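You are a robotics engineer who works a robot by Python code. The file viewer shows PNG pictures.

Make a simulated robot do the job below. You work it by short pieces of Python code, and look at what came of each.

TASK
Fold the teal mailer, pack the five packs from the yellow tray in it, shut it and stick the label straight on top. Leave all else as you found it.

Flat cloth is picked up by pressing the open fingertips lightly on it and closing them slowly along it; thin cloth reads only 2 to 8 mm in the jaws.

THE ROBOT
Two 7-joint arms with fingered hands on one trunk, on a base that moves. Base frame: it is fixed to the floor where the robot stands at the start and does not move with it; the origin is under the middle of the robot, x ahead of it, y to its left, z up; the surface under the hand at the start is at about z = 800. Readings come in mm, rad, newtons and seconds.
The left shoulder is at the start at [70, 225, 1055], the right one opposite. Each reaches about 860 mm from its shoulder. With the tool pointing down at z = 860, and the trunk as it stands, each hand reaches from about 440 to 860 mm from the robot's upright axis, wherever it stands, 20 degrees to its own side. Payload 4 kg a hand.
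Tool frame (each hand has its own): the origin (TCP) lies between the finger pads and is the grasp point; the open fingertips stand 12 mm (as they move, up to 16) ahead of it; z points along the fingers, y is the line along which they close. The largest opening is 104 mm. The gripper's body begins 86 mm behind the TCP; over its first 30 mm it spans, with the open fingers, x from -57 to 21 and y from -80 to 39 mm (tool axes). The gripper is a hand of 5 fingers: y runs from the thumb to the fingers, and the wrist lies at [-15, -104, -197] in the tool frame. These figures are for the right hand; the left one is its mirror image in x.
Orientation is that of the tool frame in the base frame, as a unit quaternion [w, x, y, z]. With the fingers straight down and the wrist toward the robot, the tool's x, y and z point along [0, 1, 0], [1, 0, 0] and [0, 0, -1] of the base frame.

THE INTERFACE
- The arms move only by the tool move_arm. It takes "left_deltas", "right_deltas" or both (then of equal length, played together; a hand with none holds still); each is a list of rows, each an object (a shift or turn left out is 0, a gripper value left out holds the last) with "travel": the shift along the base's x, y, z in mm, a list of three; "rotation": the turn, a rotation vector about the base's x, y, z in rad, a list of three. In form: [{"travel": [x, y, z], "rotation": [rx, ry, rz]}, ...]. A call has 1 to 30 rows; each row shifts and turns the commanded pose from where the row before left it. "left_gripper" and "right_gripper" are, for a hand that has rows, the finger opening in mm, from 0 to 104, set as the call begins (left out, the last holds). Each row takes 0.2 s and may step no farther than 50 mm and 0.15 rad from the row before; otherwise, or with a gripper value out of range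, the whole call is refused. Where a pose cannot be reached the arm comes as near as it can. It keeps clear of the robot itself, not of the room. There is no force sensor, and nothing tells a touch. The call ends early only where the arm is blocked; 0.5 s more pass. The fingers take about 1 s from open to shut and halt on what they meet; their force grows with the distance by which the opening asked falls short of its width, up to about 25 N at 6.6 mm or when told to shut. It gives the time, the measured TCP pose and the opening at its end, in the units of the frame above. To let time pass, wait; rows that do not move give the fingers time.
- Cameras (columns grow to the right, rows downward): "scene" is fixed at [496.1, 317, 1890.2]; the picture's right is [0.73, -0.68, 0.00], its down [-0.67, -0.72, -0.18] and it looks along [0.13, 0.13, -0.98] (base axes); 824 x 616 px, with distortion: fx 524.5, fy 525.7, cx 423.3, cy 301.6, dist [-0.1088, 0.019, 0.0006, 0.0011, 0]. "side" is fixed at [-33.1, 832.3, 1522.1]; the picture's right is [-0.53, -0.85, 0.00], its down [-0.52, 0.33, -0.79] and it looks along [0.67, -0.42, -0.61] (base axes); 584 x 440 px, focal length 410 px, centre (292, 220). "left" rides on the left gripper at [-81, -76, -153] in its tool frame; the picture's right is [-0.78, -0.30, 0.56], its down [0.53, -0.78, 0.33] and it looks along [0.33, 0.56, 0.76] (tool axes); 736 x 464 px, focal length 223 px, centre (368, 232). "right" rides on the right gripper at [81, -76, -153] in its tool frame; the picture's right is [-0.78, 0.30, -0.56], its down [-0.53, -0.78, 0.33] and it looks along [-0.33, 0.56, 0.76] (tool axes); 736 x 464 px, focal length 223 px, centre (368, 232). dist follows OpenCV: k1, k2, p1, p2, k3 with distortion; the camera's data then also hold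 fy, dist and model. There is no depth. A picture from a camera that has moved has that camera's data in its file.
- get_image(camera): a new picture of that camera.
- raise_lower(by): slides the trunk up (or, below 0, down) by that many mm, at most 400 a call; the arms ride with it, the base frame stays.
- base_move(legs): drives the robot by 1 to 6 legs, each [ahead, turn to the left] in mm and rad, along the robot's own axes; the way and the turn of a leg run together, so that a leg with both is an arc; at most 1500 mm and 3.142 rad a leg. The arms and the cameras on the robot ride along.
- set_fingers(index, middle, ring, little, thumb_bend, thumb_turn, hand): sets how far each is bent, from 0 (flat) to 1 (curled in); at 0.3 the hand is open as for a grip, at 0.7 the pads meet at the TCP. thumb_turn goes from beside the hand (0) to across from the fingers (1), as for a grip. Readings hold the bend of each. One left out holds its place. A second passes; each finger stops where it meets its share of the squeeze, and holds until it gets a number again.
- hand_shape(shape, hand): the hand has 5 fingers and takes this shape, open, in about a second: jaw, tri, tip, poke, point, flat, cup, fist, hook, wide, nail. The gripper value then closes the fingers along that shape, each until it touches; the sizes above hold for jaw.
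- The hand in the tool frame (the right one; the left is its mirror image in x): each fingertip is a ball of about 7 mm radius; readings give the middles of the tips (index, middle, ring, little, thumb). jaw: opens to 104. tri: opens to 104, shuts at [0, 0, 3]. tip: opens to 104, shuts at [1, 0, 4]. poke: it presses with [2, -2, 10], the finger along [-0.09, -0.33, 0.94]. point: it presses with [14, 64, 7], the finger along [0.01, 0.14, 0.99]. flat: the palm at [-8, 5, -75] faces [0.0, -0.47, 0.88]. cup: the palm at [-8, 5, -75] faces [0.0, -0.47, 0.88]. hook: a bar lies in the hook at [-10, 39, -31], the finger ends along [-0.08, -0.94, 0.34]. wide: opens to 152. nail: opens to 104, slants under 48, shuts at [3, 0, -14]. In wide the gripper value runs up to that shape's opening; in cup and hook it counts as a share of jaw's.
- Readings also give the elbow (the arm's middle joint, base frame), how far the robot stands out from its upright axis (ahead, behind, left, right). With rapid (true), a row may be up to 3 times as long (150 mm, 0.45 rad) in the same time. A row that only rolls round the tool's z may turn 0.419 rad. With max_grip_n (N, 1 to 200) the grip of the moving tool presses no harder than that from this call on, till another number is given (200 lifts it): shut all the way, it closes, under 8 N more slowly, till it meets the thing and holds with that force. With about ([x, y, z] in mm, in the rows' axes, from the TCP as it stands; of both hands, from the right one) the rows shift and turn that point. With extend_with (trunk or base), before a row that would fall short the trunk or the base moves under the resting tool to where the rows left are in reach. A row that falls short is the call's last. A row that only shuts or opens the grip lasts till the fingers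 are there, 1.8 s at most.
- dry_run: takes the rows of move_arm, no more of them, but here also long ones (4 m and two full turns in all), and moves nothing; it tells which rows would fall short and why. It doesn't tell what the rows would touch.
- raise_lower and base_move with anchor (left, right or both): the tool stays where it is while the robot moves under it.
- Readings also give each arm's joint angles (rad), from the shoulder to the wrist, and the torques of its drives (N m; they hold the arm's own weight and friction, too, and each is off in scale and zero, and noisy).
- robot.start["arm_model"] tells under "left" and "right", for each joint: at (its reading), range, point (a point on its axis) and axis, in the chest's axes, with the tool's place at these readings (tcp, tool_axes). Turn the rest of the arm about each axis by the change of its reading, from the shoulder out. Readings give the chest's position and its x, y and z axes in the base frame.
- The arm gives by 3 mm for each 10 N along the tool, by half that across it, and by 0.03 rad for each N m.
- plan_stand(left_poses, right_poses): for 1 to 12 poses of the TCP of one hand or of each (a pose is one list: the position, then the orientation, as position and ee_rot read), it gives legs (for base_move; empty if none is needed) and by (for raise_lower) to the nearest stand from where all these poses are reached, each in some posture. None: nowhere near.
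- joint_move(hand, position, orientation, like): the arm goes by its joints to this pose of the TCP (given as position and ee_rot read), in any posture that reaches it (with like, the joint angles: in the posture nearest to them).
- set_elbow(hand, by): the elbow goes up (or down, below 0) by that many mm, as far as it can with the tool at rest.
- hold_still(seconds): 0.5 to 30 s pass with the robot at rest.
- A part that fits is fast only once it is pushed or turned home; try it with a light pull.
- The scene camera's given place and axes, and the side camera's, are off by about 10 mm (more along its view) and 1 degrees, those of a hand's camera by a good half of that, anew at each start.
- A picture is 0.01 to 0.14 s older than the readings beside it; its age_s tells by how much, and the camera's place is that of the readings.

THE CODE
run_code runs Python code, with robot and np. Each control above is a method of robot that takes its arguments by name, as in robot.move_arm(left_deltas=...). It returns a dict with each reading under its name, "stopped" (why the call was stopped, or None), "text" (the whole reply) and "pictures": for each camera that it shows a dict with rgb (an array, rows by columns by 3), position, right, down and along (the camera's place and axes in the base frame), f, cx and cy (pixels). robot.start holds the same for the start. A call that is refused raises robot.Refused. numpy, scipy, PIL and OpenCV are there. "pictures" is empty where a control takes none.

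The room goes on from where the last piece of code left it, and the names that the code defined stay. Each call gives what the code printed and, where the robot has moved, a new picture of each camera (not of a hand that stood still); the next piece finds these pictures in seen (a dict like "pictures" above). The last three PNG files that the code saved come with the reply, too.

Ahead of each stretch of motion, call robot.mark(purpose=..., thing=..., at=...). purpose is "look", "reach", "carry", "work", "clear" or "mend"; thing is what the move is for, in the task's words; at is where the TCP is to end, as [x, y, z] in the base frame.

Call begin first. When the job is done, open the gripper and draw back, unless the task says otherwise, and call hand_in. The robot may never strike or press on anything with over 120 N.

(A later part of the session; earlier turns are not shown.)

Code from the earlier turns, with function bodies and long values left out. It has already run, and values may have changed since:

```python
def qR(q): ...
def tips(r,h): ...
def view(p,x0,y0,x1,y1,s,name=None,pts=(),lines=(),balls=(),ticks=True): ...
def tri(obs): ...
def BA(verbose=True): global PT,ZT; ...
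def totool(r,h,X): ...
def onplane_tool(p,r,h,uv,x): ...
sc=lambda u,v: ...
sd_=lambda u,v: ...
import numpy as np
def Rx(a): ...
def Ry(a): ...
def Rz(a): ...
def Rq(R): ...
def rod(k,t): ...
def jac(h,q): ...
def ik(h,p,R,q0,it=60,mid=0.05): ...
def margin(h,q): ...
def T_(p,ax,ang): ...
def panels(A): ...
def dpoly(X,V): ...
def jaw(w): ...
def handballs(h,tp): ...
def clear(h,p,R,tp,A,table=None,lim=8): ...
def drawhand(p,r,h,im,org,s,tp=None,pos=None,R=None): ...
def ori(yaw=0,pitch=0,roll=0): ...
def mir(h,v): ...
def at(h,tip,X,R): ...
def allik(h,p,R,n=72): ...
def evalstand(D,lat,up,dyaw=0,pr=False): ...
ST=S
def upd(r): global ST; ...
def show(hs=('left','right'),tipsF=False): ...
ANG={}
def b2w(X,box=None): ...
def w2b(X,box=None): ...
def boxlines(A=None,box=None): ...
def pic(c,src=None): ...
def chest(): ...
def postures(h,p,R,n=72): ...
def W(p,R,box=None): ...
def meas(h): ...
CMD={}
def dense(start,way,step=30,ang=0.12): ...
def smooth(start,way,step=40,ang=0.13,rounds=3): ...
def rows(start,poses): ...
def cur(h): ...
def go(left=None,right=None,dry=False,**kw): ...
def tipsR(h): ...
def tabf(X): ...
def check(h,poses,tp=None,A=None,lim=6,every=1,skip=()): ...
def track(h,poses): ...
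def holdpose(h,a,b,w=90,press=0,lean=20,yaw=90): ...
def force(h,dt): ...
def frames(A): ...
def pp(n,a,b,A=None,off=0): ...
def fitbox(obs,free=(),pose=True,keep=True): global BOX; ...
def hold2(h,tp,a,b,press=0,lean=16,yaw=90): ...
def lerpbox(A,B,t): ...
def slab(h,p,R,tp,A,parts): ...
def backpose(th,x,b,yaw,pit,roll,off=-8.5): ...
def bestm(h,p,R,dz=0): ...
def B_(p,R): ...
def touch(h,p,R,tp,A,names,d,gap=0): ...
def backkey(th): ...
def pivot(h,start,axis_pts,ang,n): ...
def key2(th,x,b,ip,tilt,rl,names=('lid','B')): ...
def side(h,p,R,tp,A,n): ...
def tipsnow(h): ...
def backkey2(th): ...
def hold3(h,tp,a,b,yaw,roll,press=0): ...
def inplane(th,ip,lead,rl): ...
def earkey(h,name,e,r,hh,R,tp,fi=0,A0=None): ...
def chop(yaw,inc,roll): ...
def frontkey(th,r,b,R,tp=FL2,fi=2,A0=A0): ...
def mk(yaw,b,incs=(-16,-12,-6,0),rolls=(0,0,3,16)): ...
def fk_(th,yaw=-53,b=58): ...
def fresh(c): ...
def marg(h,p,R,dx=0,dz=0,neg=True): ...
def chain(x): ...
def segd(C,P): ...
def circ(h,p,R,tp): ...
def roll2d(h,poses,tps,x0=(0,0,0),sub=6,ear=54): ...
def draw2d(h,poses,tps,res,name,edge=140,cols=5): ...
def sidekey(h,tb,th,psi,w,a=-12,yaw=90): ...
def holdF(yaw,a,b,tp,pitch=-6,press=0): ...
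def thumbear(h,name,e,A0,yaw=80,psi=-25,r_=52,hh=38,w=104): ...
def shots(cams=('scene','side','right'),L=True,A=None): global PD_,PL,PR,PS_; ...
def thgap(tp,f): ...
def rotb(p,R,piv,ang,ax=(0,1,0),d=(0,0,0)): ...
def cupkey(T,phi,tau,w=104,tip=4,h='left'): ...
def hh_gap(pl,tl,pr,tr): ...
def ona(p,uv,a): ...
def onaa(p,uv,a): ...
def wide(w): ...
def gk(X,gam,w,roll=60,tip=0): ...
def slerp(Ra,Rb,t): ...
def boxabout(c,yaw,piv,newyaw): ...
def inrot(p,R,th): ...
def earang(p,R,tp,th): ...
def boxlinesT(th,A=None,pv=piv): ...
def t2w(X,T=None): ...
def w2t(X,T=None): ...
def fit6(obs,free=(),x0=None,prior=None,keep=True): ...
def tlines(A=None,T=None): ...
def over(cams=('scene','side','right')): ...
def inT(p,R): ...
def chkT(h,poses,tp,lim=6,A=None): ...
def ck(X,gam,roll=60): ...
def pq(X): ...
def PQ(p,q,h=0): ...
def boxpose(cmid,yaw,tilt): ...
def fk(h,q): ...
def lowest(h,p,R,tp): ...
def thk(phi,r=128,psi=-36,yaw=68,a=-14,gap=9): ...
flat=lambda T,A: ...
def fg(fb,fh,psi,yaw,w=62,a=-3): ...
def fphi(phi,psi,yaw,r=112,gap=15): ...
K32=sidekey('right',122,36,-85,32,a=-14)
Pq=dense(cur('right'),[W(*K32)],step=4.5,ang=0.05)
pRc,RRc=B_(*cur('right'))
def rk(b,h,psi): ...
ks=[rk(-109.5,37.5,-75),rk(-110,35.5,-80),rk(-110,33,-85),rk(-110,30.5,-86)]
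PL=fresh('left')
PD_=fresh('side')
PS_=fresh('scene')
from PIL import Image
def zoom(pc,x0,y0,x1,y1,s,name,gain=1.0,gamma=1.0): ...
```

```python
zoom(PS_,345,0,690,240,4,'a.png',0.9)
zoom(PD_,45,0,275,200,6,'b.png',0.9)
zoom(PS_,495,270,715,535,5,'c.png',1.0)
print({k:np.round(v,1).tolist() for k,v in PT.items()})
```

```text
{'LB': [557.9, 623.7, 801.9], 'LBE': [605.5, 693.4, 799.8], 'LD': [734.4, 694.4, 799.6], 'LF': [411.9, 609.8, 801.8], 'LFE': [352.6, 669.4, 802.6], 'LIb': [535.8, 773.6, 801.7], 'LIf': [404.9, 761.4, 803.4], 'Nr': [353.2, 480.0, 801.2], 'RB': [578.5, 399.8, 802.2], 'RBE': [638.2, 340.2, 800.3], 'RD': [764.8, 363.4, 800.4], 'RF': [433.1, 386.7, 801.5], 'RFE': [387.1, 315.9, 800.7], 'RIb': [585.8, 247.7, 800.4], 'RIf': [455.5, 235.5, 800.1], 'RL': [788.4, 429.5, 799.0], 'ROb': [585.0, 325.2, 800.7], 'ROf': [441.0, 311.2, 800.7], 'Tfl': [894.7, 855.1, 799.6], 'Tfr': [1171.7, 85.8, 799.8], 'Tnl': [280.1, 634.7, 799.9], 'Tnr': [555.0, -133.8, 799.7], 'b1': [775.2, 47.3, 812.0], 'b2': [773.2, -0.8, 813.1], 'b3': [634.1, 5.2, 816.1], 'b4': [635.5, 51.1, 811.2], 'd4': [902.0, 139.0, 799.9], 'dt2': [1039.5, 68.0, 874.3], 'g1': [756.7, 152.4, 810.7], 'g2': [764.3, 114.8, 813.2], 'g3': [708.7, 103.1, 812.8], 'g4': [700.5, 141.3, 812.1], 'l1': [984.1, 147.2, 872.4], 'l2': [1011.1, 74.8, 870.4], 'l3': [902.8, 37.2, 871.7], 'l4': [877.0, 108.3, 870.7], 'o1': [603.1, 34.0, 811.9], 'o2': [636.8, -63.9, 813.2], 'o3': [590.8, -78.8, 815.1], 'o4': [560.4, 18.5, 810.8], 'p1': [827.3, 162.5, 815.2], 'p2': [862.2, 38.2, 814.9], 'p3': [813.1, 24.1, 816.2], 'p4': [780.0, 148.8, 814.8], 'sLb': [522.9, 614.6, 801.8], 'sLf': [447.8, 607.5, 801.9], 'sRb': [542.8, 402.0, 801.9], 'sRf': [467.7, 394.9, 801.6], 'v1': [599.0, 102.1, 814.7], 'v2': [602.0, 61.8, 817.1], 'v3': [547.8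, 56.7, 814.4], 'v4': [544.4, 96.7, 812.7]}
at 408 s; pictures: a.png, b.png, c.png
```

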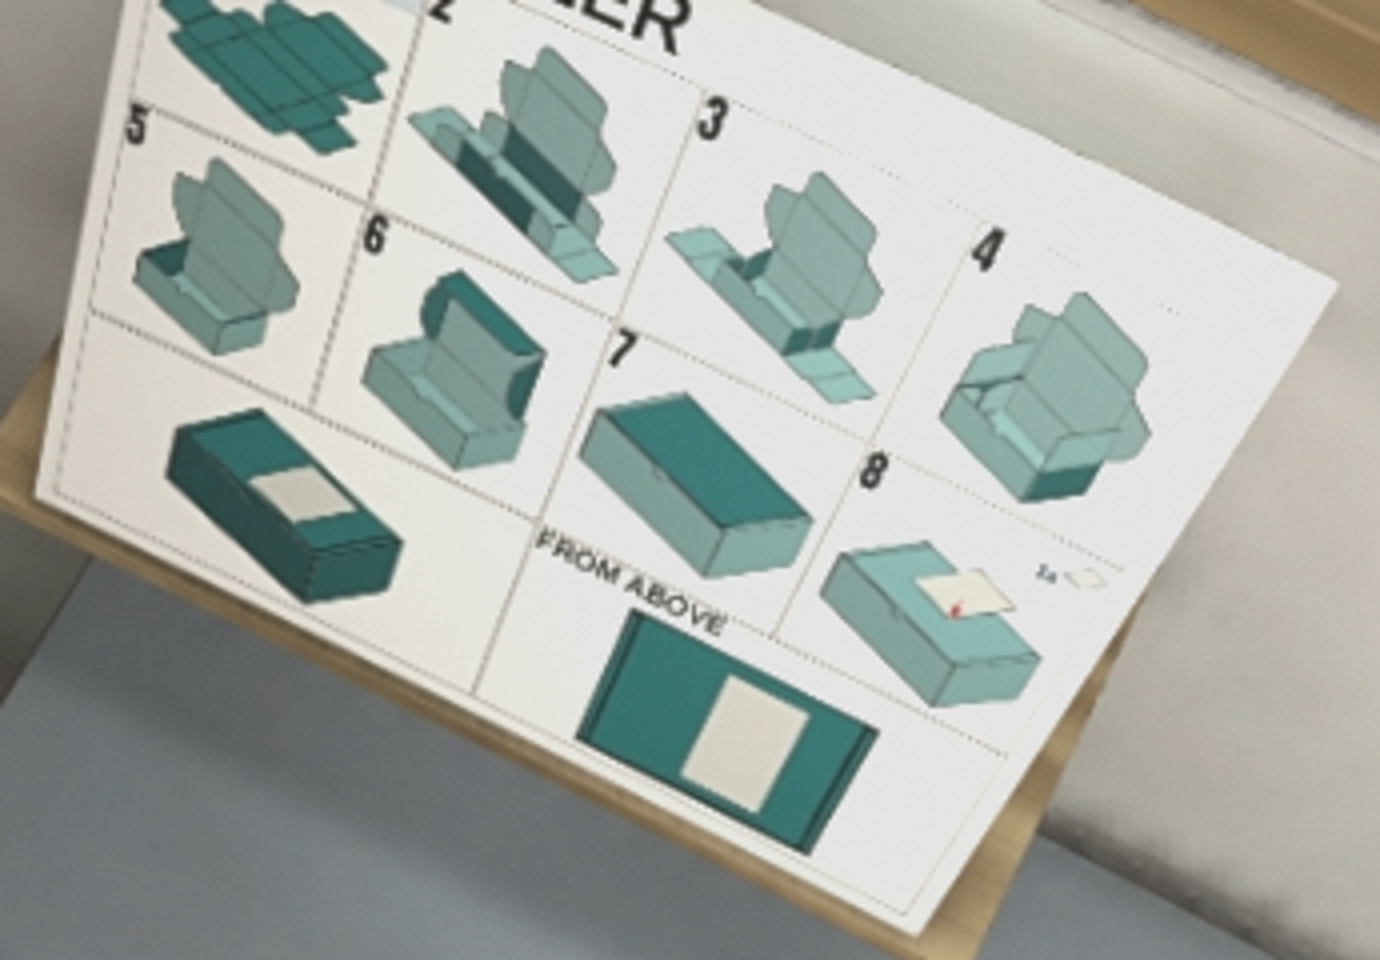

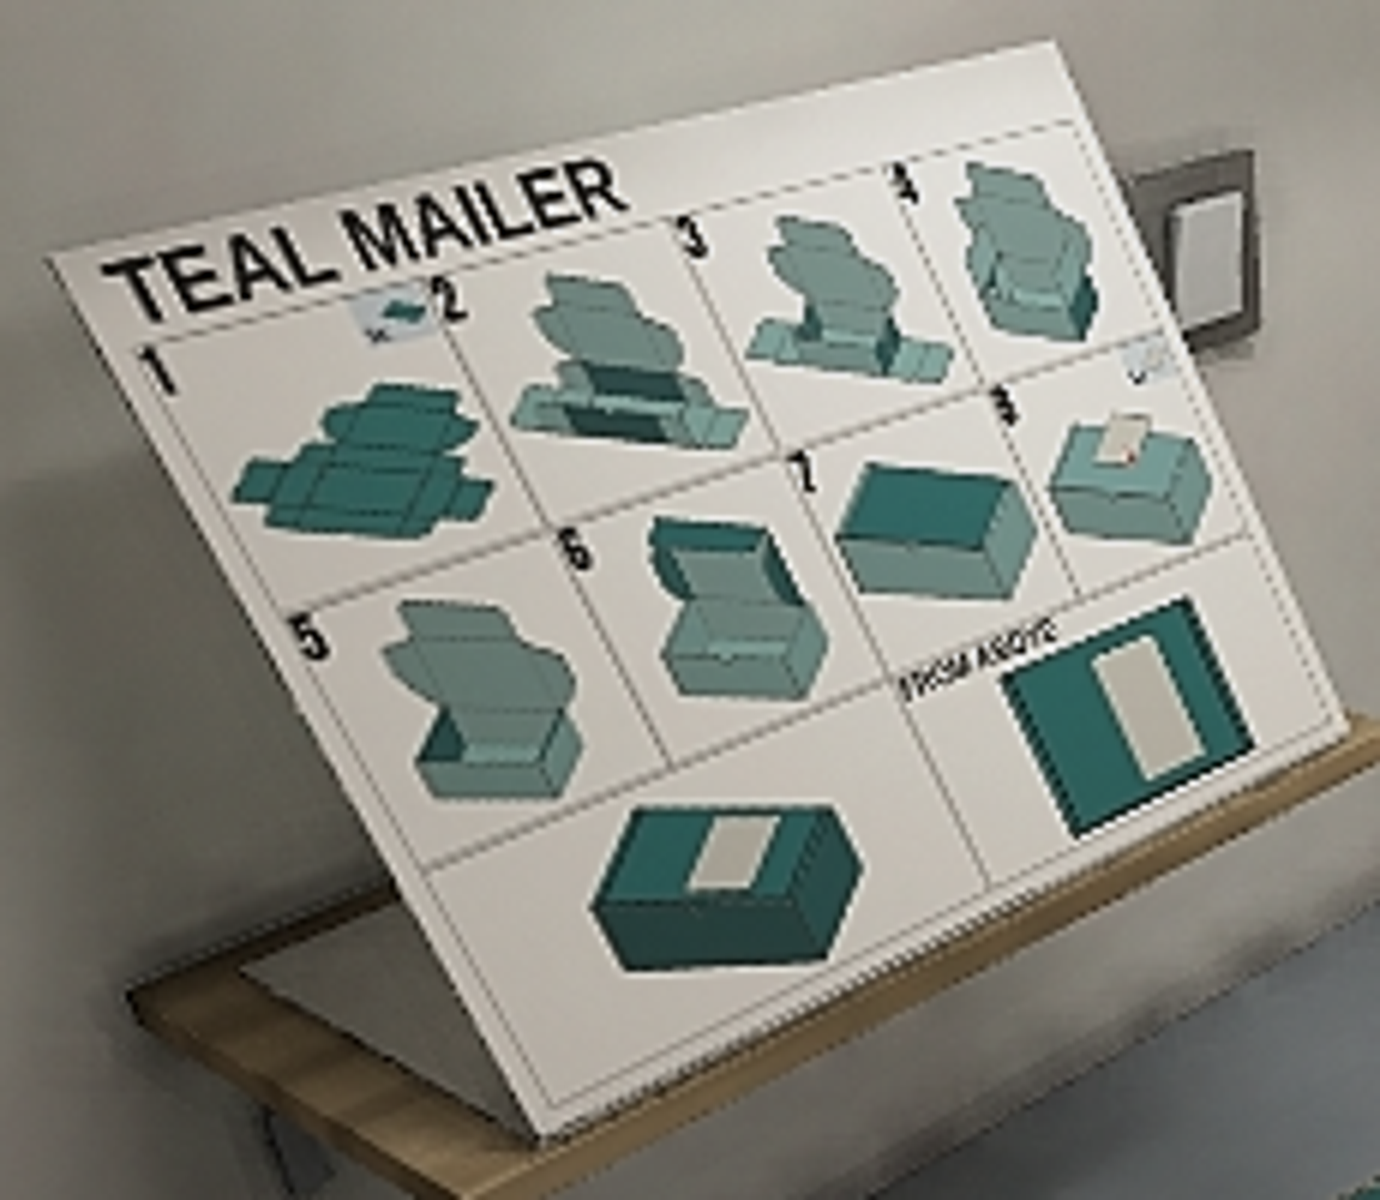

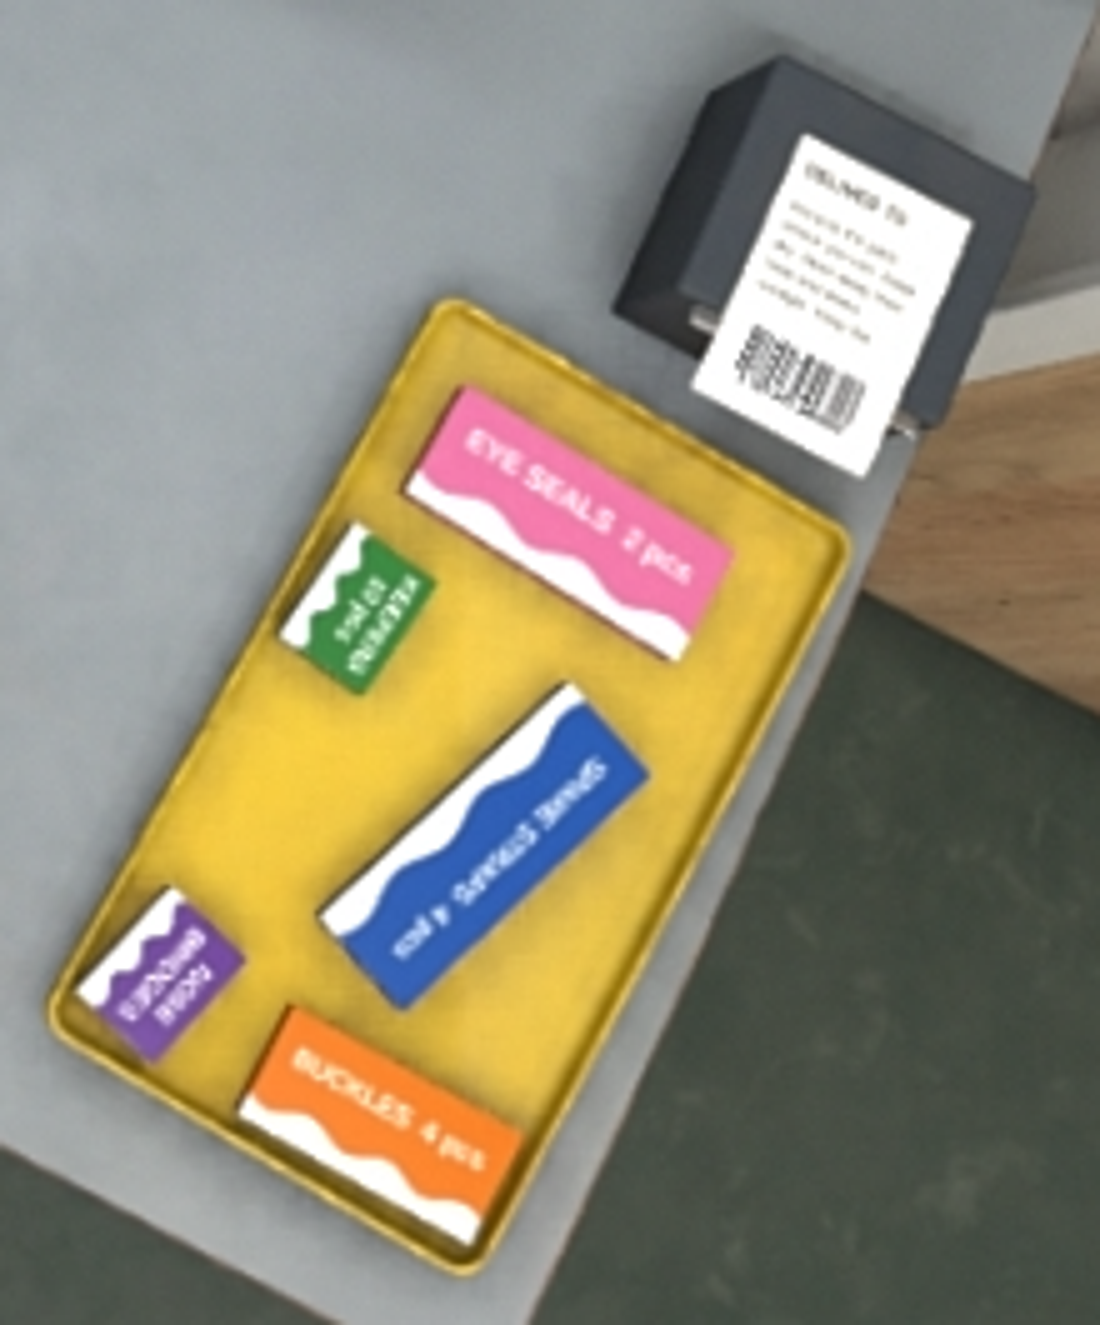

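```python
def rect(k):
    V=np.array([PT[k+str(i)] for i in (1,2,3,4)]); c=V.mean(0); e1=(V[1]-V[0]+V[2]-V[3])/2; e2=(V[2]-V[1]+V[3]-V[0])/2
    if np.linalg.norm(e1)<np.linalg.norm(e2): e1,e2=e2,e1
    a=np.degrees(np.arctan2(e1[1],e1[0])); a=(a+45)%180-45
    return dict(c=c,L=np.linalg.norm(e1[:2]),Wd=np.linalg.norm(e2[:2]),ang=a)
PK={n:rect(k) for n,k in dict(pink='p',green='g',blue='b',purple='v',orange='o',label='l').items()}
for n,v in PK.items(): print(n,v['c'].round(1),round(v['L'],1),round(v['Wd'],1),round(v['ang'],1),pq(v['c']).round(0))
def margS(h,p,R,S):
    c=np.array([S[0],S[1],S[3]],float); Rc=Rz(S[2]); best=(-1,None)
    for m,q,e in allik(h,Rc.T@(p-c),Rc.T@R,24):
        if q[5]>0.0: continue
        if abs(e[1])<230 and e[0]<120: continue
        m=min(m,2.51-q[3])
        if m>best[0]: best=(m,q)
    return best
def hs(h,zeta,down,tilt=0):
    "handshake hand: z at azimuth zeta (mirrored for the left), tipped down; fingers outside"
    z=np.array([np.cos(np.radians(zeta))*np.cos(np.radians(down)),np.sin(np.radians(zeta))*np.cos(np.radians(down)),-np.sin(np.radians(down))])
    y=np.array([np.sin(np.radians(zeta)),-np.cos(np.radians(zeta)),0.]); y=rod(z,np.radians(tilt))@y
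    if h=='left': z=z*[1,-1,1]; y=y*[1,-1,1]
    return np.c_[np.cross(y,z),y,z]
def poseset(bc,by):
    Wb=lambda p,R:(bc+Rz(by)@np.array(p,float),Rz(by)@R); o={}
    o['blue']=('right',np.r_[PK['blue']['c'][:2],814],ori(88,0)); o['pink']=('right',np.r_[PK['pink']['c'][:2],814],ori(15,0))
    o['green']=('right',np.r_[PK['green']['c'][:2],814],ori(12,0)); o['purple']=('right',np.r_[PK['purple']['c'][:2],814],ori(5,0)); o['orange']=('right',np.r_[PK['orange']['c'][:2],814],ori(18,0))
    o['drop']=('right',*Wb((-3,0,14),ori(0,0))); o['dropH']=('right',*Wb((-3,20,120),ori(0,0)))
    o['lab']=('right',np.array([900,76,871.]),ori(19,58)); o['labput']=('right',*Wb((-48,-19,110),ori(0,58)))
    o['wallR']=('right',*Wb((-14,-109,36),ori(90,4))); o['wallL']=('left',*Wb((-14,109,36),ori(-90,4)))
    for h,s in (('right',-1),('left',1)):
        o['f0'+h[0]]=(h,*Wb((80,s*145,172),hs(h,72,35))); o['f1'+h[0]]=(h,*Wb((38,s*102,172),hs(h,22,40))); o['f2'+h[0]]=(h,*Wb((-24,s*102,108),hs(h,22,15)))
    o['tk0']=('right',*Wb((-5,0,245),ori(0,15))); o['tk1']=('right',*Wb((-35,0,215),ori(0,72))); o['tk2']=('right',*Wb((-72,0,95),ori(0,55)))
    o['back']=('left',*Wb((88,30,55),ori(-20,0)))
    return o
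for (p_,q_,hd,D,z) in ((-313,261,8,560,1065),(-313,261,8,560,1150),(-340,330,15,580,1065),(-340,330,15,580,1150),(-390,420,20,590,1120)):
    ax=PQ(p_,q_); bc=ax+Rz(hd)@np.array([D,0,0.]); S=(ax[0],ax[1],hd,z)
    print((p_,q_,hd,D,z),'box',pq(bc)[:2].round(0),{k:round(float(margS(*v,S)[0]),2) for k,v in poseset(bc,hd).items()})
```

```text
pink [820.6  93.4 815.3] 129.0 50.1 105.3 [327. 692.  15.]
green [732.6 127.9 812.2] 57.0 38.7 11.5 [255. 630.  12.]
blue [704.5  25.7 813.1] 139.5 47.1 -2.0 [194. 716.  13.]
purple [573.3  79.3 814.8] 54.7 40.2 5.5 [ 89. 622.  15.]
orange [597.8 -22.6 812.7] 102.7 46.9 108.2 [ 78. 726.  13.]
label [943.7  91.9 871.3] 114.3 76.4 19.5 [442. 735.  72.]
(-313, 261, 8, 560, 1065) box [235. 374.] {'blue': 0.7, 'pink': 0.89, 'green': 0.86, 'purple': 0.22, 'orange': 0.44, 'drop': 0.66, 'dropH': 0.66, 'lab': 0.87, 'labput': 0.3, 'wallR': 0.8, 'wallL': 0.8, 'f0r': 0.68, 'f1r': 0.16, 'f2r': 0.26, 'f0l': 0.68, 'f1l': 0.16, 'f2l': 0.26, 'tk0': 0.62, 'tk1': 0.31, 'tk2': 0.29, 'back': 0.8}
(-313, 261, 8, 560, 1150) box [235. 374.] {'blue': 0.71, 'pink': 0.79, 'green': 0.94, 'purple': 0.31, 'orange': 0.52, 'drop': 0.69, 'dropH': 0.65, 'lab': 0.64, 'labput': 0.46, 'wallR': 0.89, 'wallL': 0.89, 'f0r': 0.7, 'f1r': 0.28, 'f2r': 0.41, 'f0l': 0.71, 'f1l': 0.28, 'f2l': 0.41, 'tk0': 0.58, 'tk1': 0.43, 'tk2': 0.46, 'back': 0.79}
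(-340, 330, 15, 580, 1065) box [238. 377.] {'blue': 0.79, 'pink': 0.98, 'green': 0.79, 'purple': 0.15, 'orange': 0.29, 'drop': 0.66, 'dropH': 0.65, 'lab': 1.03, 'labput': 0.35, 'wallR': 0.78, 'wallL': 0.78, 'f0r': 0.76, 'f1r': 0.2, 'f2r': 0.31, 'f0l': 0.76, 'f1l': 0.2, 'f2l': 0.31, 'tk0': 0.66, 'tk1': 0.37, 'tk2': 0.34, 'back': 0.77}
(-340, 330, 15, 580, 1150) box [238. 377.] {'blue': 0.81, 'pink': 0.93, 'green': 0.87, 'purple': 0.25, 'orange': 0.38, 'drop': 0.71, 'dropH': 0.64, 'lab': 0.67, 'labput': 0.51, 'wallR': 0.87, 'wallL': 0.87, 'f0r': 0.79, 'f1r': 0.28, 'f2r': 0.46, 'f0l': 0.79, 'f1l': 0.29, 'f2l': 0.46, 'tk0': 0.65, 'tk1': 0.48, 'tk2': 0.5, 'back': 0.75}
(-390, 420, 20, 590, 1120) box [200. 417.] {'blue': 0.92, 'pink': 0.88, 'green': 0.9, 'purple': 0.3, 'orange': 0.3, 'drop': 0.71, 'dropH': 0.64, 'lab': 0.88, 'labput': 0.47, 'wallR': 0.83, 'wallL': 0.83, 'f0r': 0.81, 'f1r': 0.26, 'f2r': 0.43, 'f0l': 0.81, 'f1l': 0.26, 'f2l': 0.43, 'tk0': 0.68, 'tk1': 0.46, 'tk2': 0.46, 'back': 0.74}
at 408 s; pictures: none, as the robot has not moved
```

```python
pL0,RL0=B_(*cur('left')); print(pL0.round(1))
KL=(np.array([-14,110.5,37.]),ori(-90,2))
PLr=dense(cur('left'),[W(*KL)],step=5,ang=0.11); PLr+=[PLr[-1]]*3
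check('left',PLr[:4],tp=jaw(60),lim=3)
PRr=dense(cur('right'),[W(*rk(-109,35,-86))],step=2); PRr+=[PRr[-1]]*(len(PLr)-len(PRr))
robot.mark(purpose='reach',thing='teal mailer',at=[float(x) for x in PLr[-1][0]])
go(left=PLr,right=PRr,left_gripper=0,max_grip_n=25)
print(np.array([w2b(t) for t in tips(ST,'left')]).round(1)); print(np.array([w2b(t) for t in tips(ST,'right')]).round(1))
print(ST['left_elbow'],ST['right_elbow'],ST['stands out'],ST['robot x, y, heading'],ST['chest position'])
```

```text
[-14.   99.4  26.4]
0 [(2.8, 'th', 'oL'), (2.8, 'th', 'sL')]
left off target [ 0.3 -0.3 -1. ] turn [0.003 0.002 0.002] w 45.8
right off target [1.5 0.7 2.2] turn [-0.001  0.001 -0.002] w 11.0
[[-19.6  84.1  32.6]
 [ -2.9  81.6  33.2]
 [ 13.8  79.1  35.9]
 [ 28.3  85.5  48.9]
 [-13.3 143.9  31.7]]
[[ -17.3 -100.3   35.3]
 [  -2.1 -100.2   36.8]
 [  15.2  -98.5   39. ]
 [  31.1  -98.    50.3]
 [ -11.9 -118.7   35.4]]
[145.7, 960.0, 1022.2] [280.1, 105.1, 924.1] [570.0, 270.0, 498.0, 519.0] [-87.9, 474.6, 0.209] [-86.1, 474.9, 1064.7]
at 410 s; pictures: scene, left, side
```

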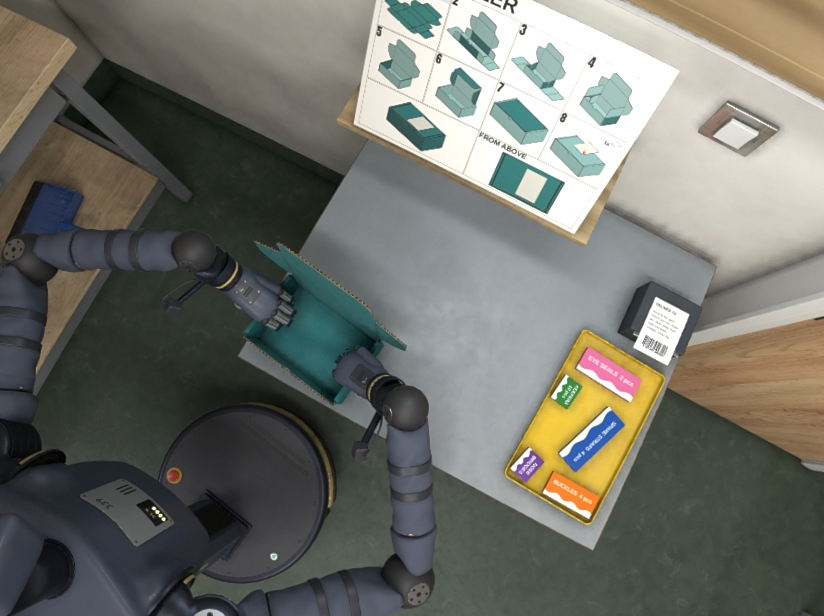

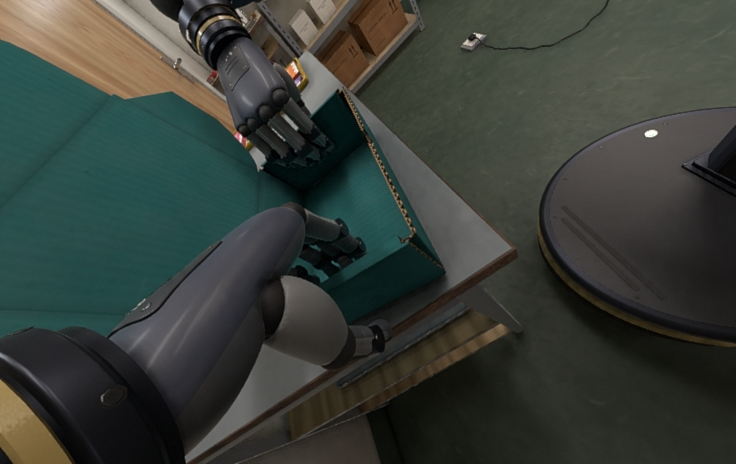

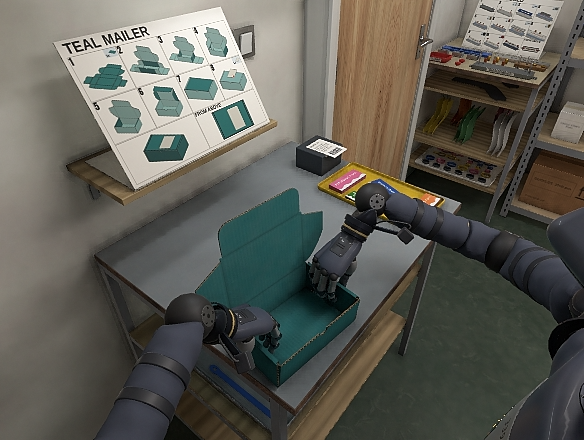

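```python
r=robot.hold_still(seconds=2); upd(r)
tl=np.array([w2b(t) for t in tips(ST,'left')]); print(ST['left_gripper_width'],tl.round(1))
if tl[4,1]-tl[1,1]<23:
    ax=PQ(-345,285); d=ax[:2]-np.array(ST['robot x, y, heading'][:2]); hd0=ST['robot x, y, heading'][2]
    a1=np.arctan2(d[1],d[0]); LEGS=[[0,float(a1-hd0)],[float(np.linalg.norm(d)),0],[0,float(np.radians(14)-a1)]]; print(LEGS)
    RELS={h:B_(*meas(h)) for h in ('left','right')}
    robot.mark(purpose='carry',thing='teal mailer',at=[float(x) for x in ax+Rz(14)@np.array([586,-150,36.])])
    r=robot.raise_lower(by=75); upd(r); CMD.clear() if isinstance(CMD,dict) else None
    print(r['stopped'],ST['left_position'],ST['right_position'],ST['left_gripper_width'],ST['right_gripper_width'],ST['left_elbow'],ST['right_elbow'])
    PL=fresh('left'); PR=fresh('right'); PS_=fresh('scene')
    zoom(PL,200,40,460,300,5,'a.png',1.8,0.8); zoom(PR,270,40,500,300,5,'b.png',1.8,0.8); zoom(PS_,230,240,430,415,7,'c.png',1.4,0.8)
```

```text
0.0 [[-20.9 104.6  31.1]
 [ -3.7 103.5  32.2]
 [ 13.5 103.7  36. ]
 [ 27.8 103.3  48.4]
 [-14.2 122.5  33. ]]
[[0, -1.2250518888278477], [264.0797388681168, 0], [0, 1.2603979841070538]]
None [390.7, 646.1, 909.3] [438.7, 434.2, 907.5] 0.0 6.5 [146.6, 961.0, 1098.8] [279.3, 105.2, 997.6]
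at 414 s; pictures: scene, right, left, side, a.png, b.png, c.png
```

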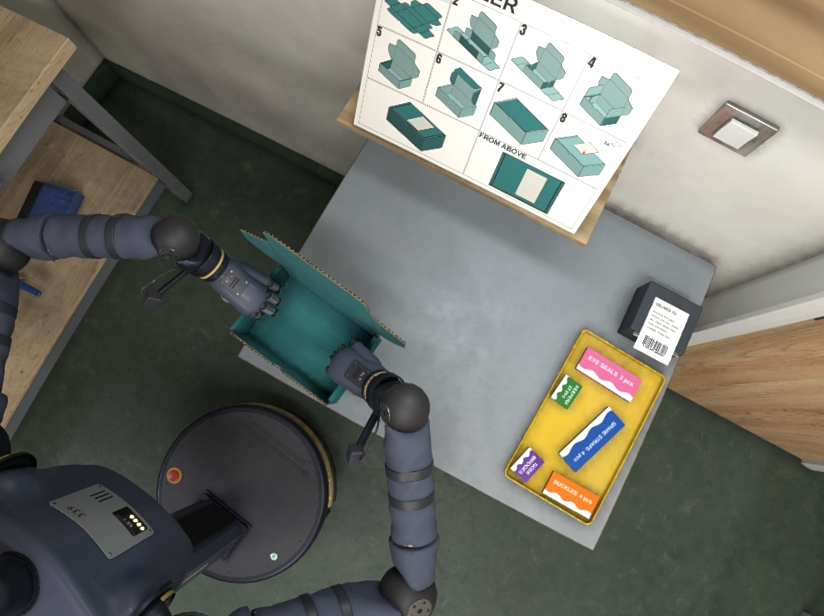

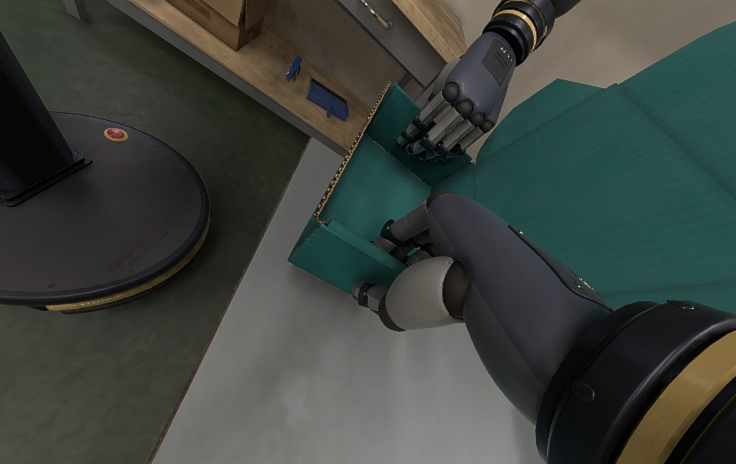

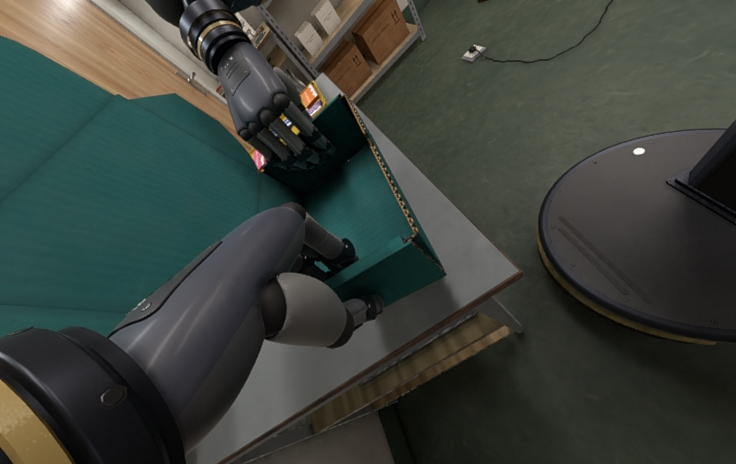

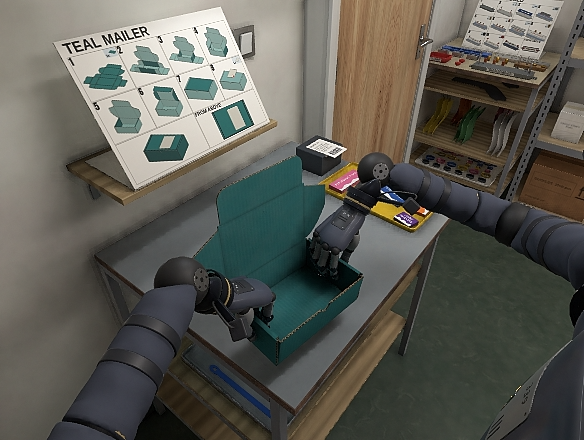

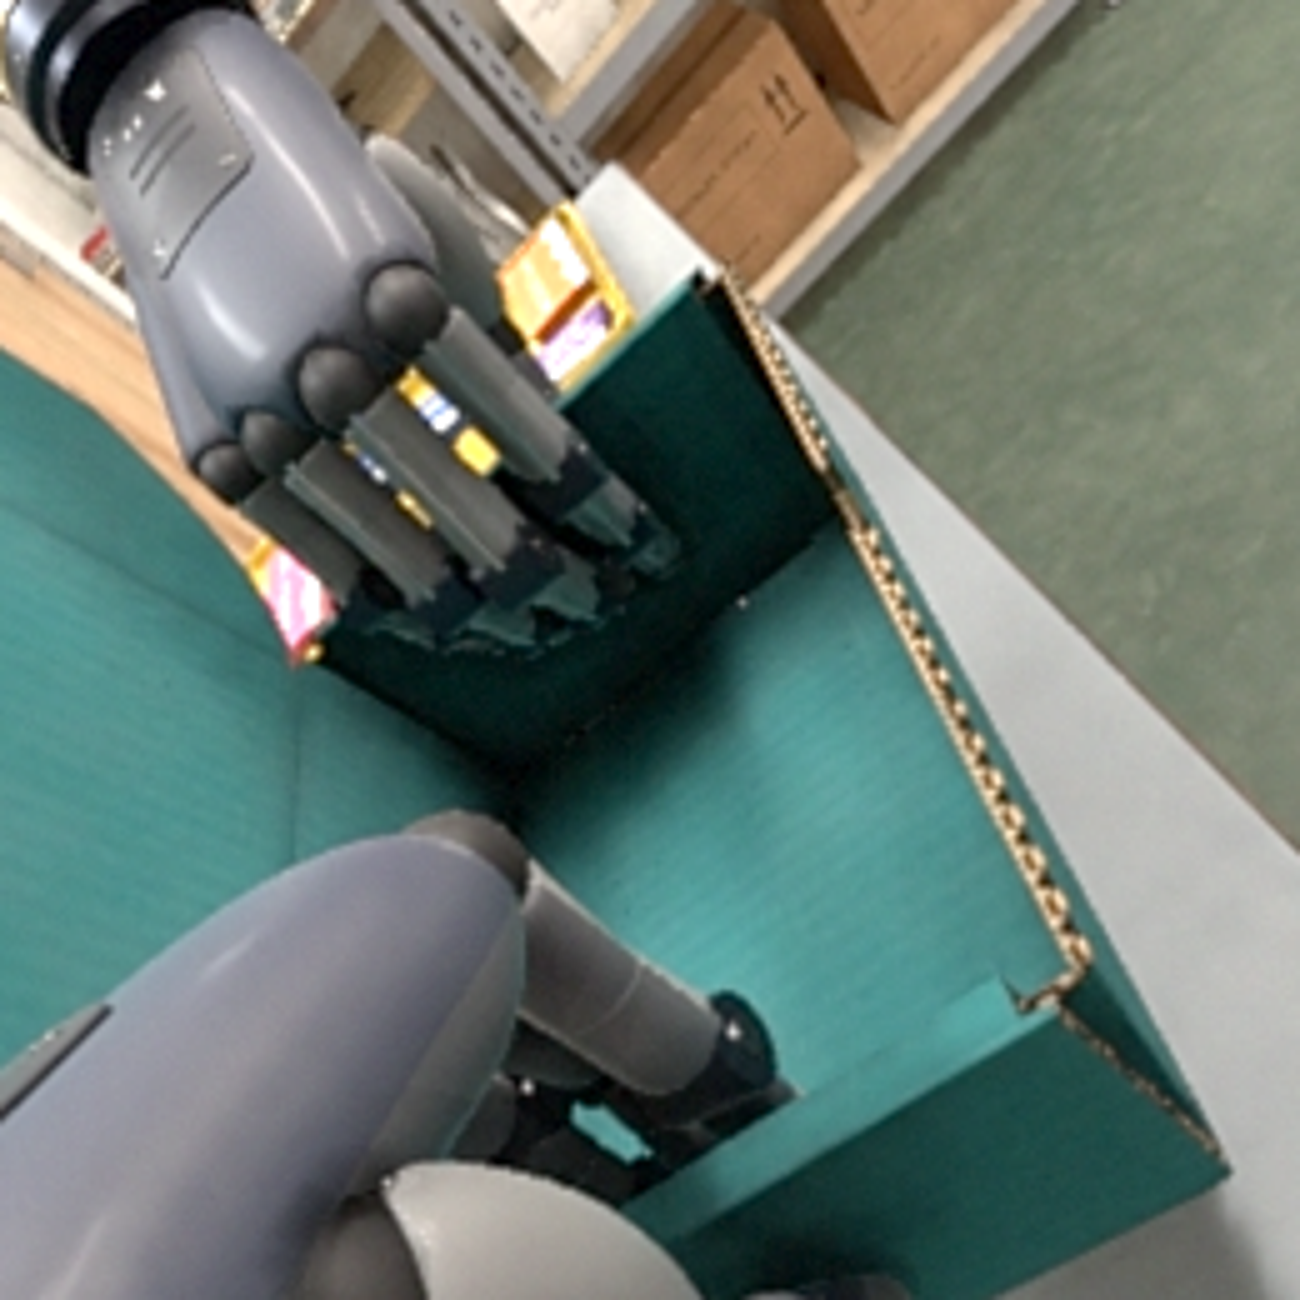

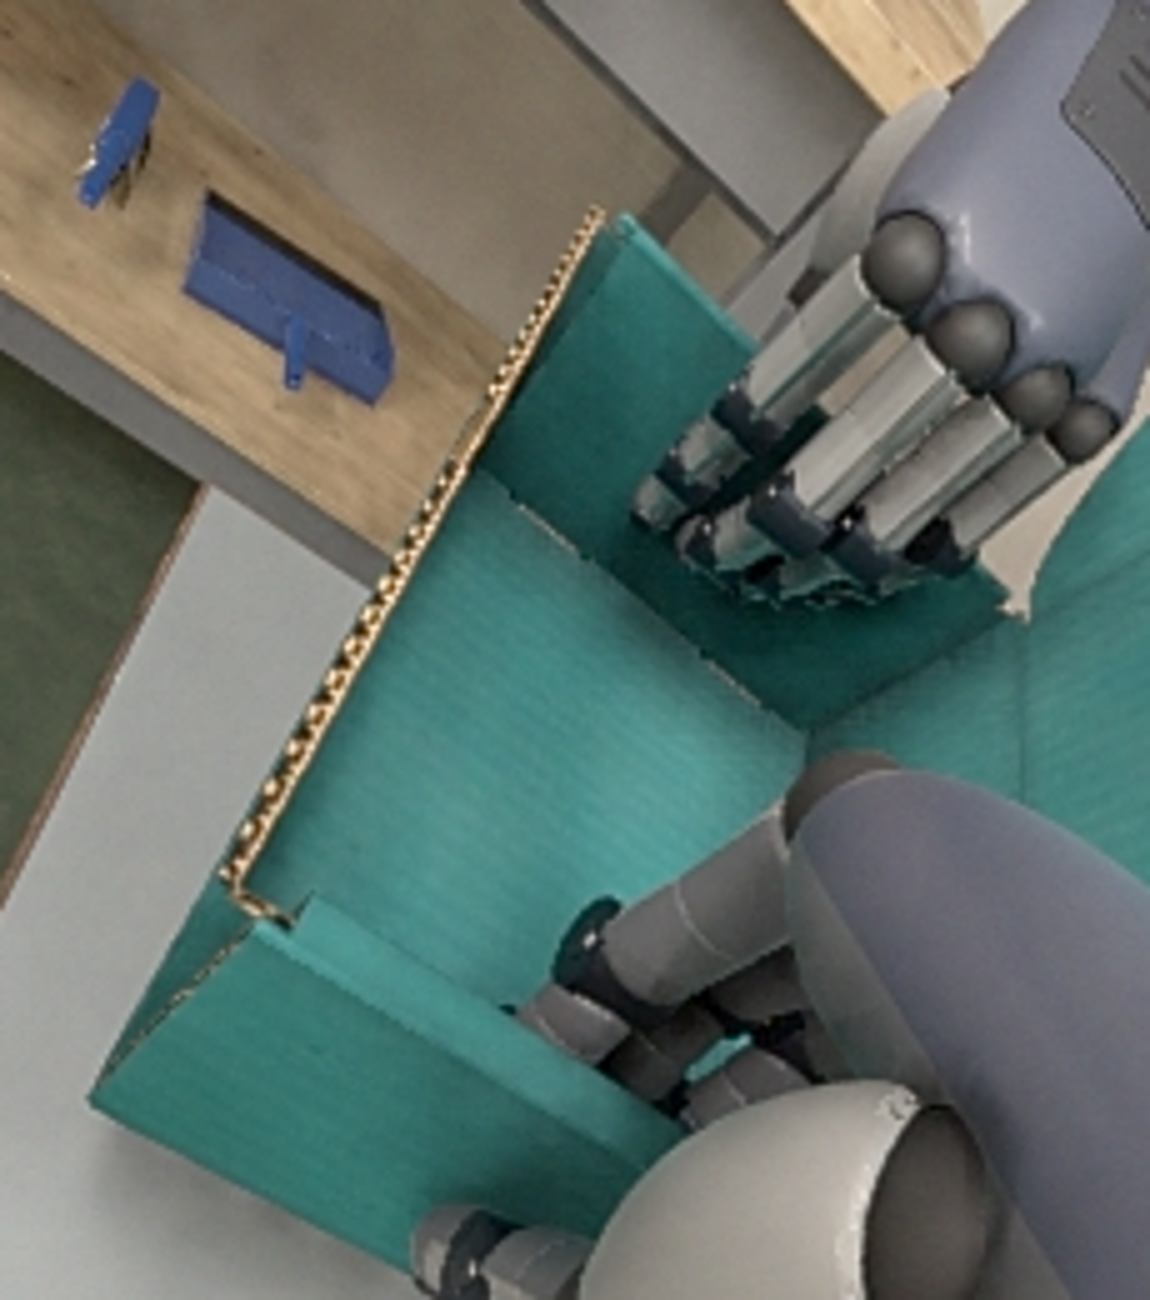

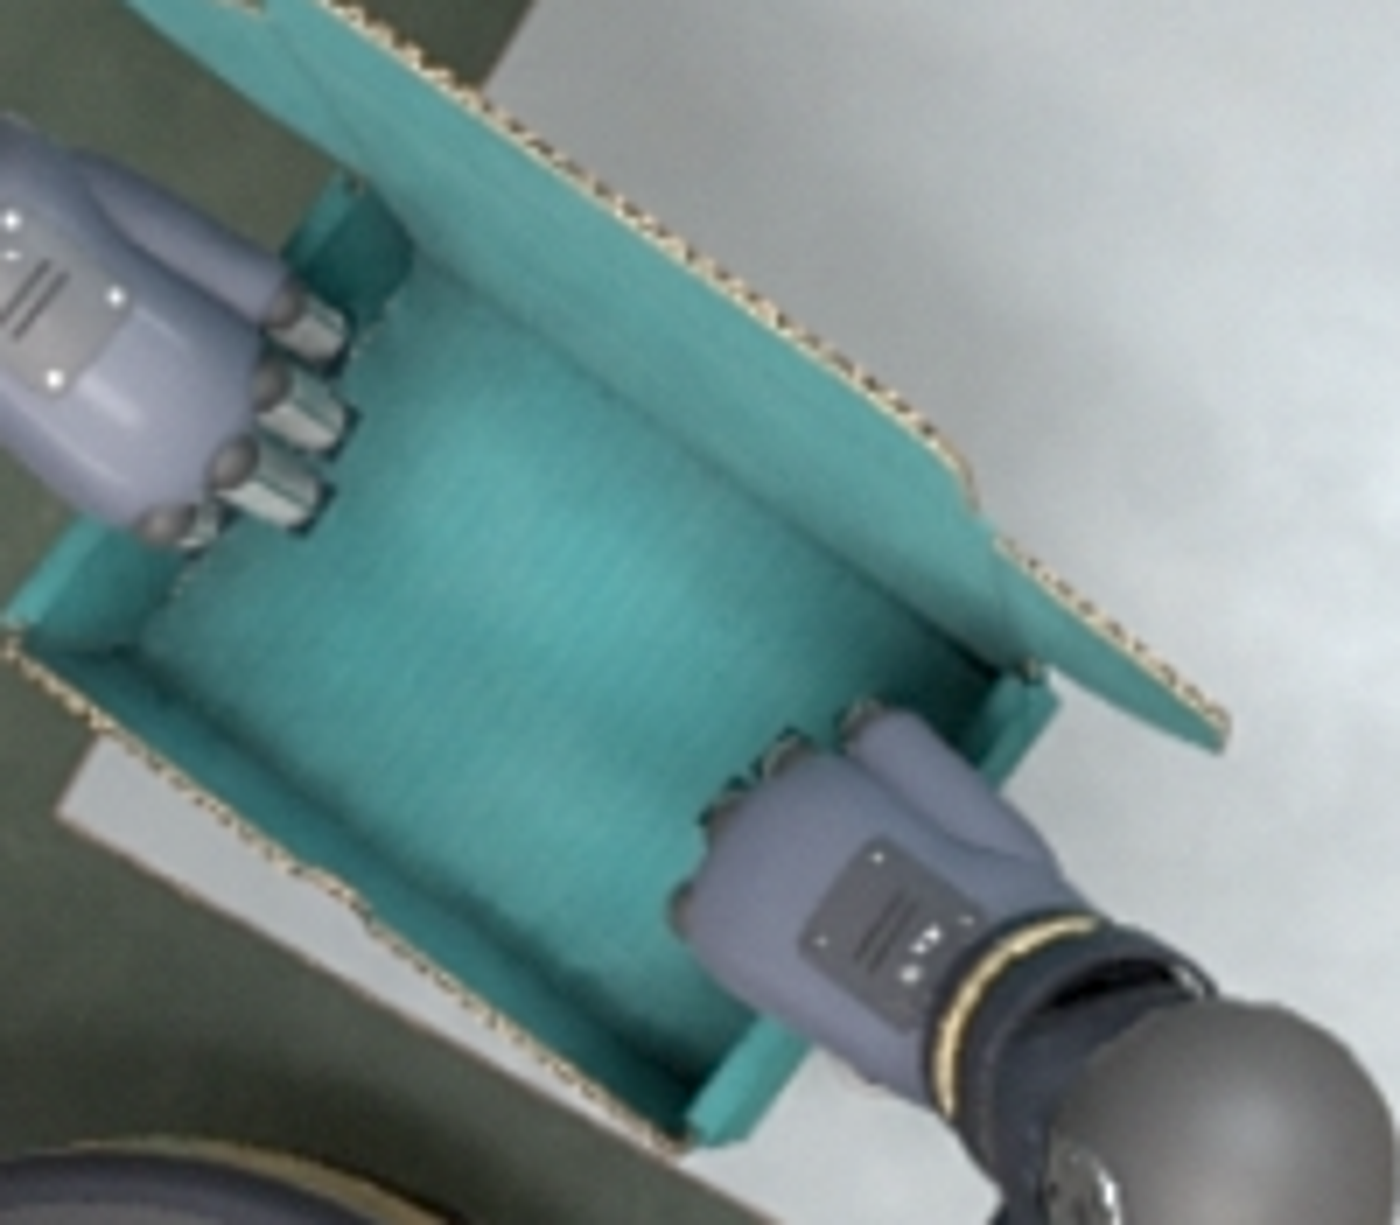

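```python
PS_,PD_,PL,PR=[fresh(c) for c in('scene','side','left','right')]
x,y,hd=ST['robot x, y, heading']
path=[];P=np.array([x,y]);h=hd
bc=(np.array(ST['left_position'])+np.array(ST['right_position']))/2
rel=Rz(-np.degrees(hd))@(bc-[x,y,0]); el=Rz(-np.degrees(hd))@(np.array(ST['left_elbow'])-[x,y,0])
pe=[]
for d,t in LEGS:
    for s in np.linspace(0,1,8):
        hh=h+t*s; Q=P+d*s*np.array([np.cos(h),np.sin(h)])
        path.append(np.r_[Q,0]+Rz(np.degrees(hh))@rel); pe.append(np.r_[Q,0]+Rz(np.degrees(hh))@el)
    P=P+d*np.array([np.cos(h),np.sin(h)]); h+=t
print(P,h,pq(np.array(path[-1])), pq(np.array(pe)).round(0)[::3])
view(PS_,0,0,824,616,2,'a.png',lines=[path])
view(PD_,0,0,584,440,2,'b.png',lines=[path])
```

```text
[ 51.19768585 250.12295825] 0.24434609527920625 [153.79241857 375.05379325 108.6010554 ] [[ -16. -352.  299.]
 [ 122. -108.  299.]
 [ 120.  172.  299.]
 [  94.  297.  299.]
 [ 118.  408.  299.]
 [ 142.  518.  299.]
 [ 193.  332.  299.]
 [ 140.   49.  299.]]
at 414 s; pictures: a.png, b.png
```

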